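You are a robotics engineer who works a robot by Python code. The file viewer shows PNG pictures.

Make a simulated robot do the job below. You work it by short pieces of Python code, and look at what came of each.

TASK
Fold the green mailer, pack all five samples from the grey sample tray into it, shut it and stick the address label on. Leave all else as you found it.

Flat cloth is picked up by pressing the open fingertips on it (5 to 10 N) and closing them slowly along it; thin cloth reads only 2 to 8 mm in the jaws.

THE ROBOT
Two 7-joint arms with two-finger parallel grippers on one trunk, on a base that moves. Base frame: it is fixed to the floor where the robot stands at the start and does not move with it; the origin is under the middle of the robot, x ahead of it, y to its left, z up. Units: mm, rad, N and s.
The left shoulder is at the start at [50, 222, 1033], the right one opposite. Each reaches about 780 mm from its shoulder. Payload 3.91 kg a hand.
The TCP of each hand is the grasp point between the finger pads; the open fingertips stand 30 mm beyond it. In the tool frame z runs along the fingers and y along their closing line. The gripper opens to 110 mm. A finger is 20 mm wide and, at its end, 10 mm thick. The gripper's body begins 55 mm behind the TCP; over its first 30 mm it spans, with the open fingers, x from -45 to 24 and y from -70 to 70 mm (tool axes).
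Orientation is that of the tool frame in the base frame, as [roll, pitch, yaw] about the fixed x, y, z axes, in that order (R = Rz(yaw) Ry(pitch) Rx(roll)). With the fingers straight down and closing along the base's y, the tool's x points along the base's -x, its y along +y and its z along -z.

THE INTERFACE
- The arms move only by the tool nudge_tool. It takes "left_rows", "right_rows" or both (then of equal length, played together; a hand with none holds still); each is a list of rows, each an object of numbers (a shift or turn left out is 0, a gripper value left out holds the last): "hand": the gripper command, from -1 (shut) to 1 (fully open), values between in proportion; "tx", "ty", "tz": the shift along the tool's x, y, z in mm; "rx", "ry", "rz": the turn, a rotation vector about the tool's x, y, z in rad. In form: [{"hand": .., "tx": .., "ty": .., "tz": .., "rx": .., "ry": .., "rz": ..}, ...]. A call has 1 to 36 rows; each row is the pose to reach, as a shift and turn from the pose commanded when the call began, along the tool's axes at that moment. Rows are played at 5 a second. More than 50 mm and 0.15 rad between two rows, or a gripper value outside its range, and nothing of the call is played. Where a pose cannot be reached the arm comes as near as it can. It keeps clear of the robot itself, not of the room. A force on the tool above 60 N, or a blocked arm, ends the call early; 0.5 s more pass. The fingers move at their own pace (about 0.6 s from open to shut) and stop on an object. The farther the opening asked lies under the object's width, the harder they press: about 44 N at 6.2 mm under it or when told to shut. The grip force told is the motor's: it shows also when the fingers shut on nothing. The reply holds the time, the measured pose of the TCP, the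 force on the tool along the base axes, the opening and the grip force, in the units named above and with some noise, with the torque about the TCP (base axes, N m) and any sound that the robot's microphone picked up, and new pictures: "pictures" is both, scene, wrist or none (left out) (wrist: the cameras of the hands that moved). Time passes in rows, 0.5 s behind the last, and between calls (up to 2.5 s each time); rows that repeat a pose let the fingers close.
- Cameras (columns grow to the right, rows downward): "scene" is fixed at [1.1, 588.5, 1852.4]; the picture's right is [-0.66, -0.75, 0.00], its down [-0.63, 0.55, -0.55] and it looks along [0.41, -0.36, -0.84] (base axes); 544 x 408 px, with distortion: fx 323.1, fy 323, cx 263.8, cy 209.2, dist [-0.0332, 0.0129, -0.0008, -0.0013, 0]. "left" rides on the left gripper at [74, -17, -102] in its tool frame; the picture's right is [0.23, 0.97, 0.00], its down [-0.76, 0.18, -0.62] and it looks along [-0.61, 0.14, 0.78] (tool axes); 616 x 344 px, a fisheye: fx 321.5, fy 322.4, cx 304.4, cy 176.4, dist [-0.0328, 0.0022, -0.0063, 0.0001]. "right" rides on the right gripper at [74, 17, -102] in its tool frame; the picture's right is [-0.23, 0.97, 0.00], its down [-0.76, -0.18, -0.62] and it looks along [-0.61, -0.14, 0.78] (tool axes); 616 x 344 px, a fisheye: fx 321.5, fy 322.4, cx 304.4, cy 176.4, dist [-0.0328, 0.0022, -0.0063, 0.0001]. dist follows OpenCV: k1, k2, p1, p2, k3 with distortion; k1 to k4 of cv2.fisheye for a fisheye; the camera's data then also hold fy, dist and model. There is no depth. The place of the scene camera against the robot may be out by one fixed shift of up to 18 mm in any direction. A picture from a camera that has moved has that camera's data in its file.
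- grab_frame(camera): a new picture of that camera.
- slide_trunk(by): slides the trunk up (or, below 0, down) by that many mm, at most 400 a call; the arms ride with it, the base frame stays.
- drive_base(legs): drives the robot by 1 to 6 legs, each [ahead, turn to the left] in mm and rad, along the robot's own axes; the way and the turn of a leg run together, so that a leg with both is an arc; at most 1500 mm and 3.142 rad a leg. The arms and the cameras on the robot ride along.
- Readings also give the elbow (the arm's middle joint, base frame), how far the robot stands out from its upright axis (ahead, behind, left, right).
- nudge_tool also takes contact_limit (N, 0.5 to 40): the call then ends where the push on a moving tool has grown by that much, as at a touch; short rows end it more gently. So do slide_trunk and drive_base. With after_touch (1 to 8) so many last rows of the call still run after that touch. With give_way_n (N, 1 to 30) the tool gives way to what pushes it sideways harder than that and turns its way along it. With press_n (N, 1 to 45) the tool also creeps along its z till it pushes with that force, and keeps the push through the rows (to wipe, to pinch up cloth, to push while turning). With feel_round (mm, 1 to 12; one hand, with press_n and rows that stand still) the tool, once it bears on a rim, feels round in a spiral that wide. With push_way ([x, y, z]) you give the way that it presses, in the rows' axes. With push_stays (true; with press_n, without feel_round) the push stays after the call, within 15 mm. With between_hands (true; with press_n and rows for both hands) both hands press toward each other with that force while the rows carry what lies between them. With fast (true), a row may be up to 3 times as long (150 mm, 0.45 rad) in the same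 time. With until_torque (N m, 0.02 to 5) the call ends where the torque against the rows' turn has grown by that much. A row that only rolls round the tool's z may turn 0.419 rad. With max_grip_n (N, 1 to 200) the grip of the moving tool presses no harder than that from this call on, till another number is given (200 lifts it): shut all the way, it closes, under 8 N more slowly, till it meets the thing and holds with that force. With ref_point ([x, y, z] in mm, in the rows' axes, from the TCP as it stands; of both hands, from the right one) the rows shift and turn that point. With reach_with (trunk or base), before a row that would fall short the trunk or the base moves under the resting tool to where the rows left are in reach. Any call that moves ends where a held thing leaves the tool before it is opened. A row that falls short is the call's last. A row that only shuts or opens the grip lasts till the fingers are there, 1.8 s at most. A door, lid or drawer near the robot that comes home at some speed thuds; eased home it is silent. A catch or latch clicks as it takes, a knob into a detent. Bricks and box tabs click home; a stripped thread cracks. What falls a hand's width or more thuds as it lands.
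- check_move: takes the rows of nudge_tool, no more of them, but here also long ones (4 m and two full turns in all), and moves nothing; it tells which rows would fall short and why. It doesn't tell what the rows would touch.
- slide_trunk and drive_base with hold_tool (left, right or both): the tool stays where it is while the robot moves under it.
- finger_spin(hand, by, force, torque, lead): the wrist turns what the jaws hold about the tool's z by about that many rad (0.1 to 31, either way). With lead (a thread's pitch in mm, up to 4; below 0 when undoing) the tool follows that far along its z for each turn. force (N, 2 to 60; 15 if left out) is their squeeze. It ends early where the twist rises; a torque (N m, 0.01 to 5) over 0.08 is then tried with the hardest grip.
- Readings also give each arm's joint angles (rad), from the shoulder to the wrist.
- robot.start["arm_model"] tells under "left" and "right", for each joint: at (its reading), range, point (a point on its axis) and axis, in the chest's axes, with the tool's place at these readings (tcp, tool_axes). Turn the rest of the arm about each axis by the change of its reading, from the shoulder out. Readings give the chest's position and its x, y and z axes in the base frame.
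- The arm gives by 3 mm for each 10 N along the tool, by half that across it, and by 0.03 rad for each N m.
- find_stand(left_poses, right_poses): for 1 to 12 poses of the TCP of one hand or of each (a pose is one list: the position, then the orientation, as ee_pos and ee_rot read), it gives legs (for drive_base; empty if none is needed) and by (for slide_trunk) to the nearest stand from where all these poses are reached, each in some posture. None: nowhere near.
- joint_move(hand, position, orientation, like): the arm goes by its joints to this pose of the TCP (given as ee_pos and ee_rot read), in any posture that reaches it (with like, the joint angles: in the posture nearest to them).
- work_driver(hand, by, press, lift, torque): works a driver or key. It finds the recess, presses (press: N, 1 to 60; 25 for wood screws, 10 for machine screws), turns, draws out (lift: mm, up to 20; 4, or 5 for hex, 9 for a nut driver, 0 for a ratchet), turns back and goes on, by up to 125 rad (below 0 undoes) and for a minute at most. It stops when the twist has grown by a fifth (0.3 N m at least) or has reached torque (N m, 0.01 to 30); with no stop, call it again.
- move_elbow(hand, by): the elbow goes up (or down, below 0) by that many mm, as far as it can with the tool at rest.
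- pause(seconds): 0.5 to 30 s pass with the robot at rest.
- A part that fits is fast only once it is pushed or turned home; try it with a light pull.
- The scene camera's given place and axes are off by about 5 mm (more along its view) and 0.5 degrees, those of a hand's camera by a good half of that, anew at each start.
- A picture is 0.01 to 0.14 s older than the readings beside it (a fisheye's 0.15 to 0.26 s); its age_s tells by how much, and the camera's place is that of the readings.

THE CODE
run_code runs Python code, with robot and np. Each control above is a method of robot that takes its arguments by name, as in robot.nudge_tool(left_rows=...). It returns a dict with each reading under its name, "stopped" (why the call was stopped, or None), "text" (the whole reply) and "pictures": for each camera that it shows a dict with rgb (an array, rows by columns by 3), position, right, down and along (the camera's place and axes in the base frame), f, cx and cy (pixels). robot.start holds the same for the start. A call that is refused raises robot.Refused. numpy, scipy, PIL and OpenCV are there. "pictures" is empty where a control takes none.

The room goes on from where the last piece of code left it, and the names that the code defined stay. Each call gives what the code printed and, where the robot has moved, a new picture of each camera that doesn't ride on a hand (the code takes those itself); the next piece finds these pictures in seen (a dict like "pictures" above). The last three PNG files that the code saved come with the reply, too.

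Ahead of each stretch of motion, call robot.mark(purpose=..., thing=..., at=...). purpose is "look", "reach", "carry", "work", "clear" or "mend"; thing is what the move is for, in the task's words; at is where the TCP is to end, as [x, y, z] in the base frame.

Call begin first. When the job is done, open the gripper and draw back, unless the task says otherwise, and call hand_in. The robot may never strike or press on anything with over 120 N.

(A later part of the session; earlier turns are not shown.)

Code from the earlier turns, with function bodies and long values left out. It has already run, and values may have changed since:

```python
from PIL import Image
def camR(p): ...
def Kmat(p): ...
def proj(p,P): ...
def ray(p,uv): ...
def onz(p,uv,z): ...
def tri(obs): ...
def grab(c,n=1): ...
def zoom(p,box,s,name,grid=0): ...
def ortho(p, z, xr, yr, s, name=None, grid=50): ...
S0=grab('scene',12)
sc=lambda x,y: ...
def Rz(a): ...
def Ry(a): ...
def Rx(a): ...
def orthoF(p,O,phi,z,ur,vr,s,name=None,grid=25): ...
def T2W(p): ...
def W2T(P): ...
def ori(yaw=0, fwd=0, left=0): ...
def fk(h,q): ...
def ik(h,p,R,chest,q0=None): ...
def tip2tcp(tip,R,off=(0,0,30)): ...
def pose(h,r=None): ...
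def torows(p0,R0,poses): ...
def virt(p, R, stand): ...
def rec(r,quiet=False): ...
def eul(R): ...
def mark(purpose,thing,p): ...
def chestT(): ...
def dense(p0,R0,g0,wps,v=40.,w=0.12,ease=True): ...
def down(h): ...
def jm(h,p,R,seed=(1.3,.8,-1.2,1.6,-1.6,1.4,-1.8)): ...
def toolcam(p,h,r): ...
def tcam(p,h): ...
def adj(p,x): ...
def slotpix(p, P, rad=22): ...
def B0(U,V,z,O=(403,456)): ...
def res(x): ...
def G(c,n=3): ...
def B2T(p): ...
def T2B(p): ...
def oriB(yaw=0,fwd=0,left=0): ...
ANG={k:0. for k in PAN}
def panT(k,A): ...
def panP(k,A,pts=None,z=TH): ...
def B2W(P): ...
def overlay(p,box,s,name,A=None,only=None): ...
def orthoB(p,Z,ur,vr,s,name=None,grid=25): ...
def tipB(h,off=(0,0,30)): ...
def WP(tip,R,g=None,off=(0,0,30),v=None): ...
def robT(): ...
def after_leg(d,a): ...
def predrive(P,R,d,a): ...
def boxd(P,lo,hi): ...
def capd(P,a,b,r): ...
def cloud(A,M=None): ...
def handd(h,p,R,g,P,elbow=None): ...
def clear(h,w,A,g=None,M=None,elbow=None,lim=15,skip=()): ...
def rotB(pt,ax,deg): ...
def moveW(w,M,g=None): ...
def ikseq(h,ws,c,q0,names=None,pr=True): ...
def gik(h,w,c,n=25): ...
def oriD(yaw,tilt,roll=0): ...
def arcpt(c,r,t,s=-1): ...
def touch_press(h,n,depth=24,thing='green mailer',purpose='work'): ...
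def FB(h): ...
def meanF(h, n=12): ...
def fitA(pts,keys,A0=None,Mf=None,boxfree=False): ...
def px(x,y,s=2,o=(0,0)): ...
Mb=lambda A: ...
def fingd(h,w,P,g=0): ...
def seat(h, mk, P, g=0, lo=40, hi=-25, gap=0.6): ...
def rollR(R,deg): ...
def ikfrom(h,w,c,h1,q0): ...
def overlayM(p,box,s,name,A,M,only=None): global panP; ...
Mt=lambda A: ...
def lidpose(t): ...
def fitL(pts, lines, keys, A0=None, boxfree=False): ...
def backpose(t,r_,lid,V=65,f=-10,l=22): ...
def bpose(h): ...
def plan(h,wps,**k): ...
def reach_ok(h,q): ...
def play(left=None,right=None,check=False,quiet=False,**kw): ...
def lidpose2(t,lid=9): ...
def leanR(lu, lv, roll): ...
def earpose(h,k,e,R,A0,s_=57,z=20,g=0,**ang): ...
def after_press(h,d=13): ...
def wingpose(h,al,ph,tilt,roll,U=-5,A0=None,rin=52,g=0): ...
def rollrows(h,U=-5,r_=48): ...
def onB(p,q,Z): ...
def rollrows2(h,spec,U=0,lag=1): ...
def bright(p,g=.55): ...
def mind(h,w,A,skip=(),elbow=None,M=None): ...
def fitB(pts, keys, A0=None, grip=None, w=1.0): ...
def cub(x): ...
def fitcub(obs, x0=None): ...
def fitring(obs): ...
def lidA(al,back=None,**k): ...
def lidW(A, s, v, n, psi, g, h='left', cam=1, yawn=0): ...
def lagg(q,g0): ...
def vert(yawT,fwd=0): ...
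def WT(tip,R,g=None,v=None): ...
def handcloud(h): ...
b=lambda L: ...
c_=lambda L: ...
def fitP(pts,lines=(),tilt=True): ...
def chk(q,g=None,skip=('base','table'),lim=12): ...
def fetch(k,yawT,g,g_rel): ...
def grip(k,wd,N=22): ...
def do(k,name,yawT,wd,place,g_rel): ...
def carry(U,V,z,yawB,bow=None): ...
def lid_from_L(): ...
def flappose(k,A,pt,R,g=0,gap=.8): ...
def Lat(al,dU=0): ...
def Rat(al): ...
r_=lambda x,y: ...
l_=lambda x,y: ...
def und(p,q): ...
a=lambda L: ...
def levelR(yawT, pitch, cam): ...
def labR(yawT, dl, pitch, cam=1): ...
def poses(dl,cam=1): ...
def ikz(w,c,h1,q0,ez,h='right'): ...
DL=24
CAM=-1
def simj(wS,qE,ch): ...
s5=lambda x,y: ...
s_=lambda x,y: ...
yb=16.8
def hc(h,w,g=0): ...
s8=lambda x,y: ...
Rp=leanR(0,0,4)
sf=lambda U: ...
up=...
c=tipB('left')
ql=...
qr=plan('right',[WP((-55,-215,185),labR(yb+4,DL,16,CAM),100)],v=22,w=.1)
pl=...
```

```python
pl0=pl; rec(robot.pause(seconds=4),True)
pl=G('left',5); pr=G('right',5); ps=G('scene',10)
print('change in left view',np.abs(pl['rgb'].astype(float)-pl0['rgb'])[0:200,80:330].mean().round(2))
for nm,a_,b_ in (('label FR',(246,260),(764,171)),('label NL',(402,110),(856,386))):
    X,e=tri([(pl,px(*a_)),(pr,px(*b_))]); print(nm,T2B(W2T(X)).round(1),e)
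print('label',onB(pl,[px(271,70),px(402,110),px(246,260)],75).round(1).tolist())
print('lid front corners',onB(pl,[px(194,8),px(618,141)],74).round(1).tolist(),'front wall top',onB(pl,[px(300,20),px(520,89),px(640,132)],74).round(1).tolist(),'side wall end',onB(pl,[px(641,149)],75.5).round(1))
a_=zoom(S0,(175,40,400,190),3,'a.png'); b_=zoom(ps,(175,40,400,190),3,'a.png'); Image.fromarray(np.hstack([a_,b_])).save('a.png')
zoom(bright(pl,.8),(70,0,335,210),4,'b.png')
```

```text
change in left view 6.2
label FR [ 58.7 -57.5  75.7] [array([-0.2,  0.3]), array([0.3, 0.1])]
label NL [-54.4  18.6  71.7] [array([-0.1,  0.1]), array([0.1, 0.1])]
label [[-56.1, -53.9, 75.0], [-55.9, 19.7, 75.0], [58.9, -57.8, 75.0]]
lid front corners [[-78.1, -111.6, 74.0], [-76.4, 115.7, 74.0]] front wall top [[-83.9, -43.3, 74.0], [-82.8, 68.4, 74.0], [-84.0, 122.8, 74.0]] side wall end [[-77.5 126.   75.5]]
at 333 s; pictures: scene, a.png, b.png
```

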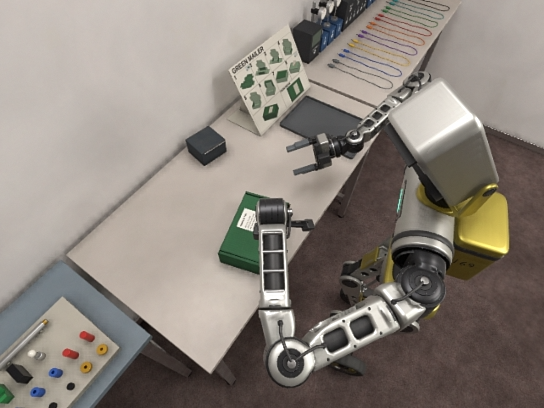

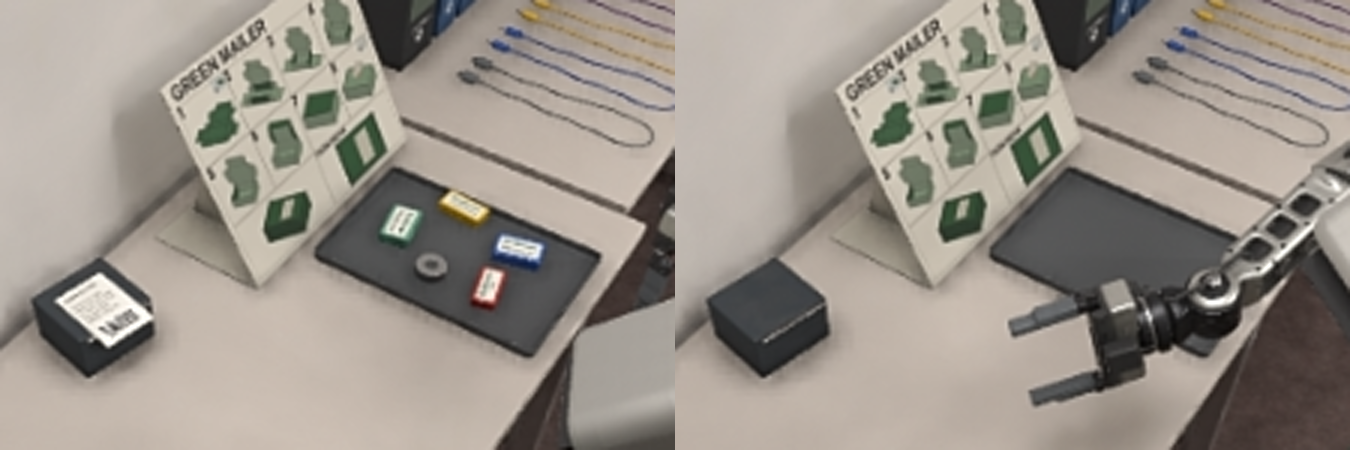

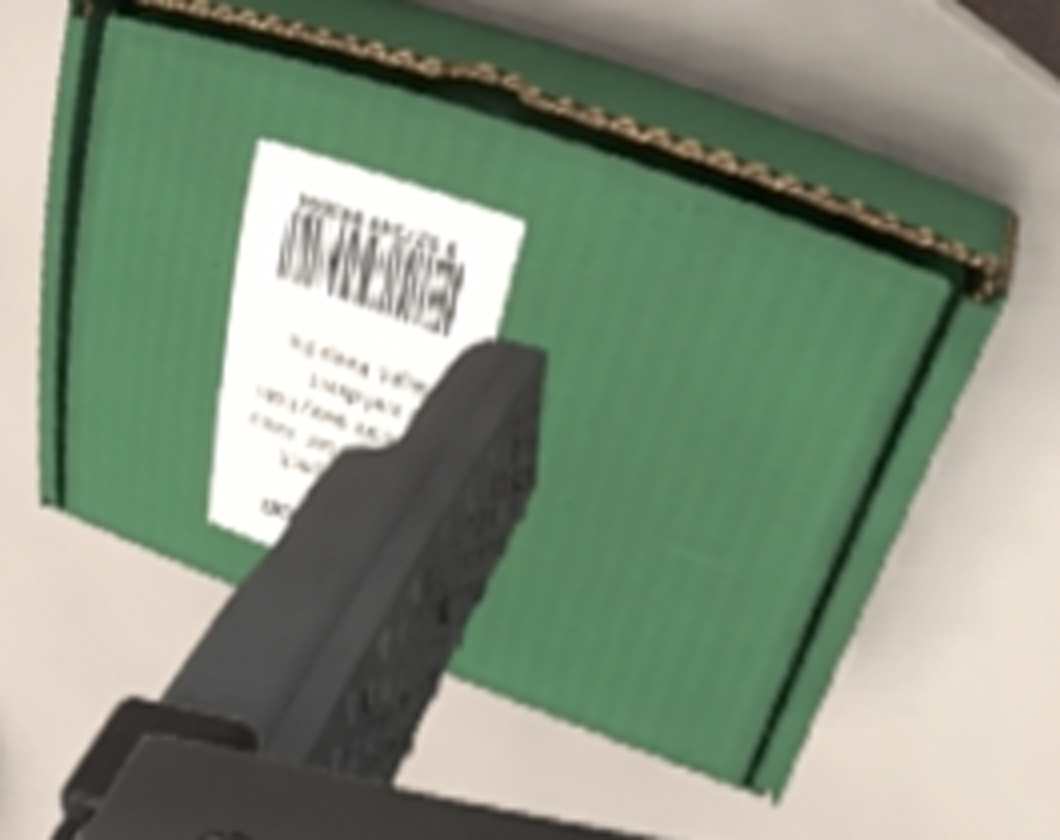

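Request:
hand_in()

```text
Handed in.
```

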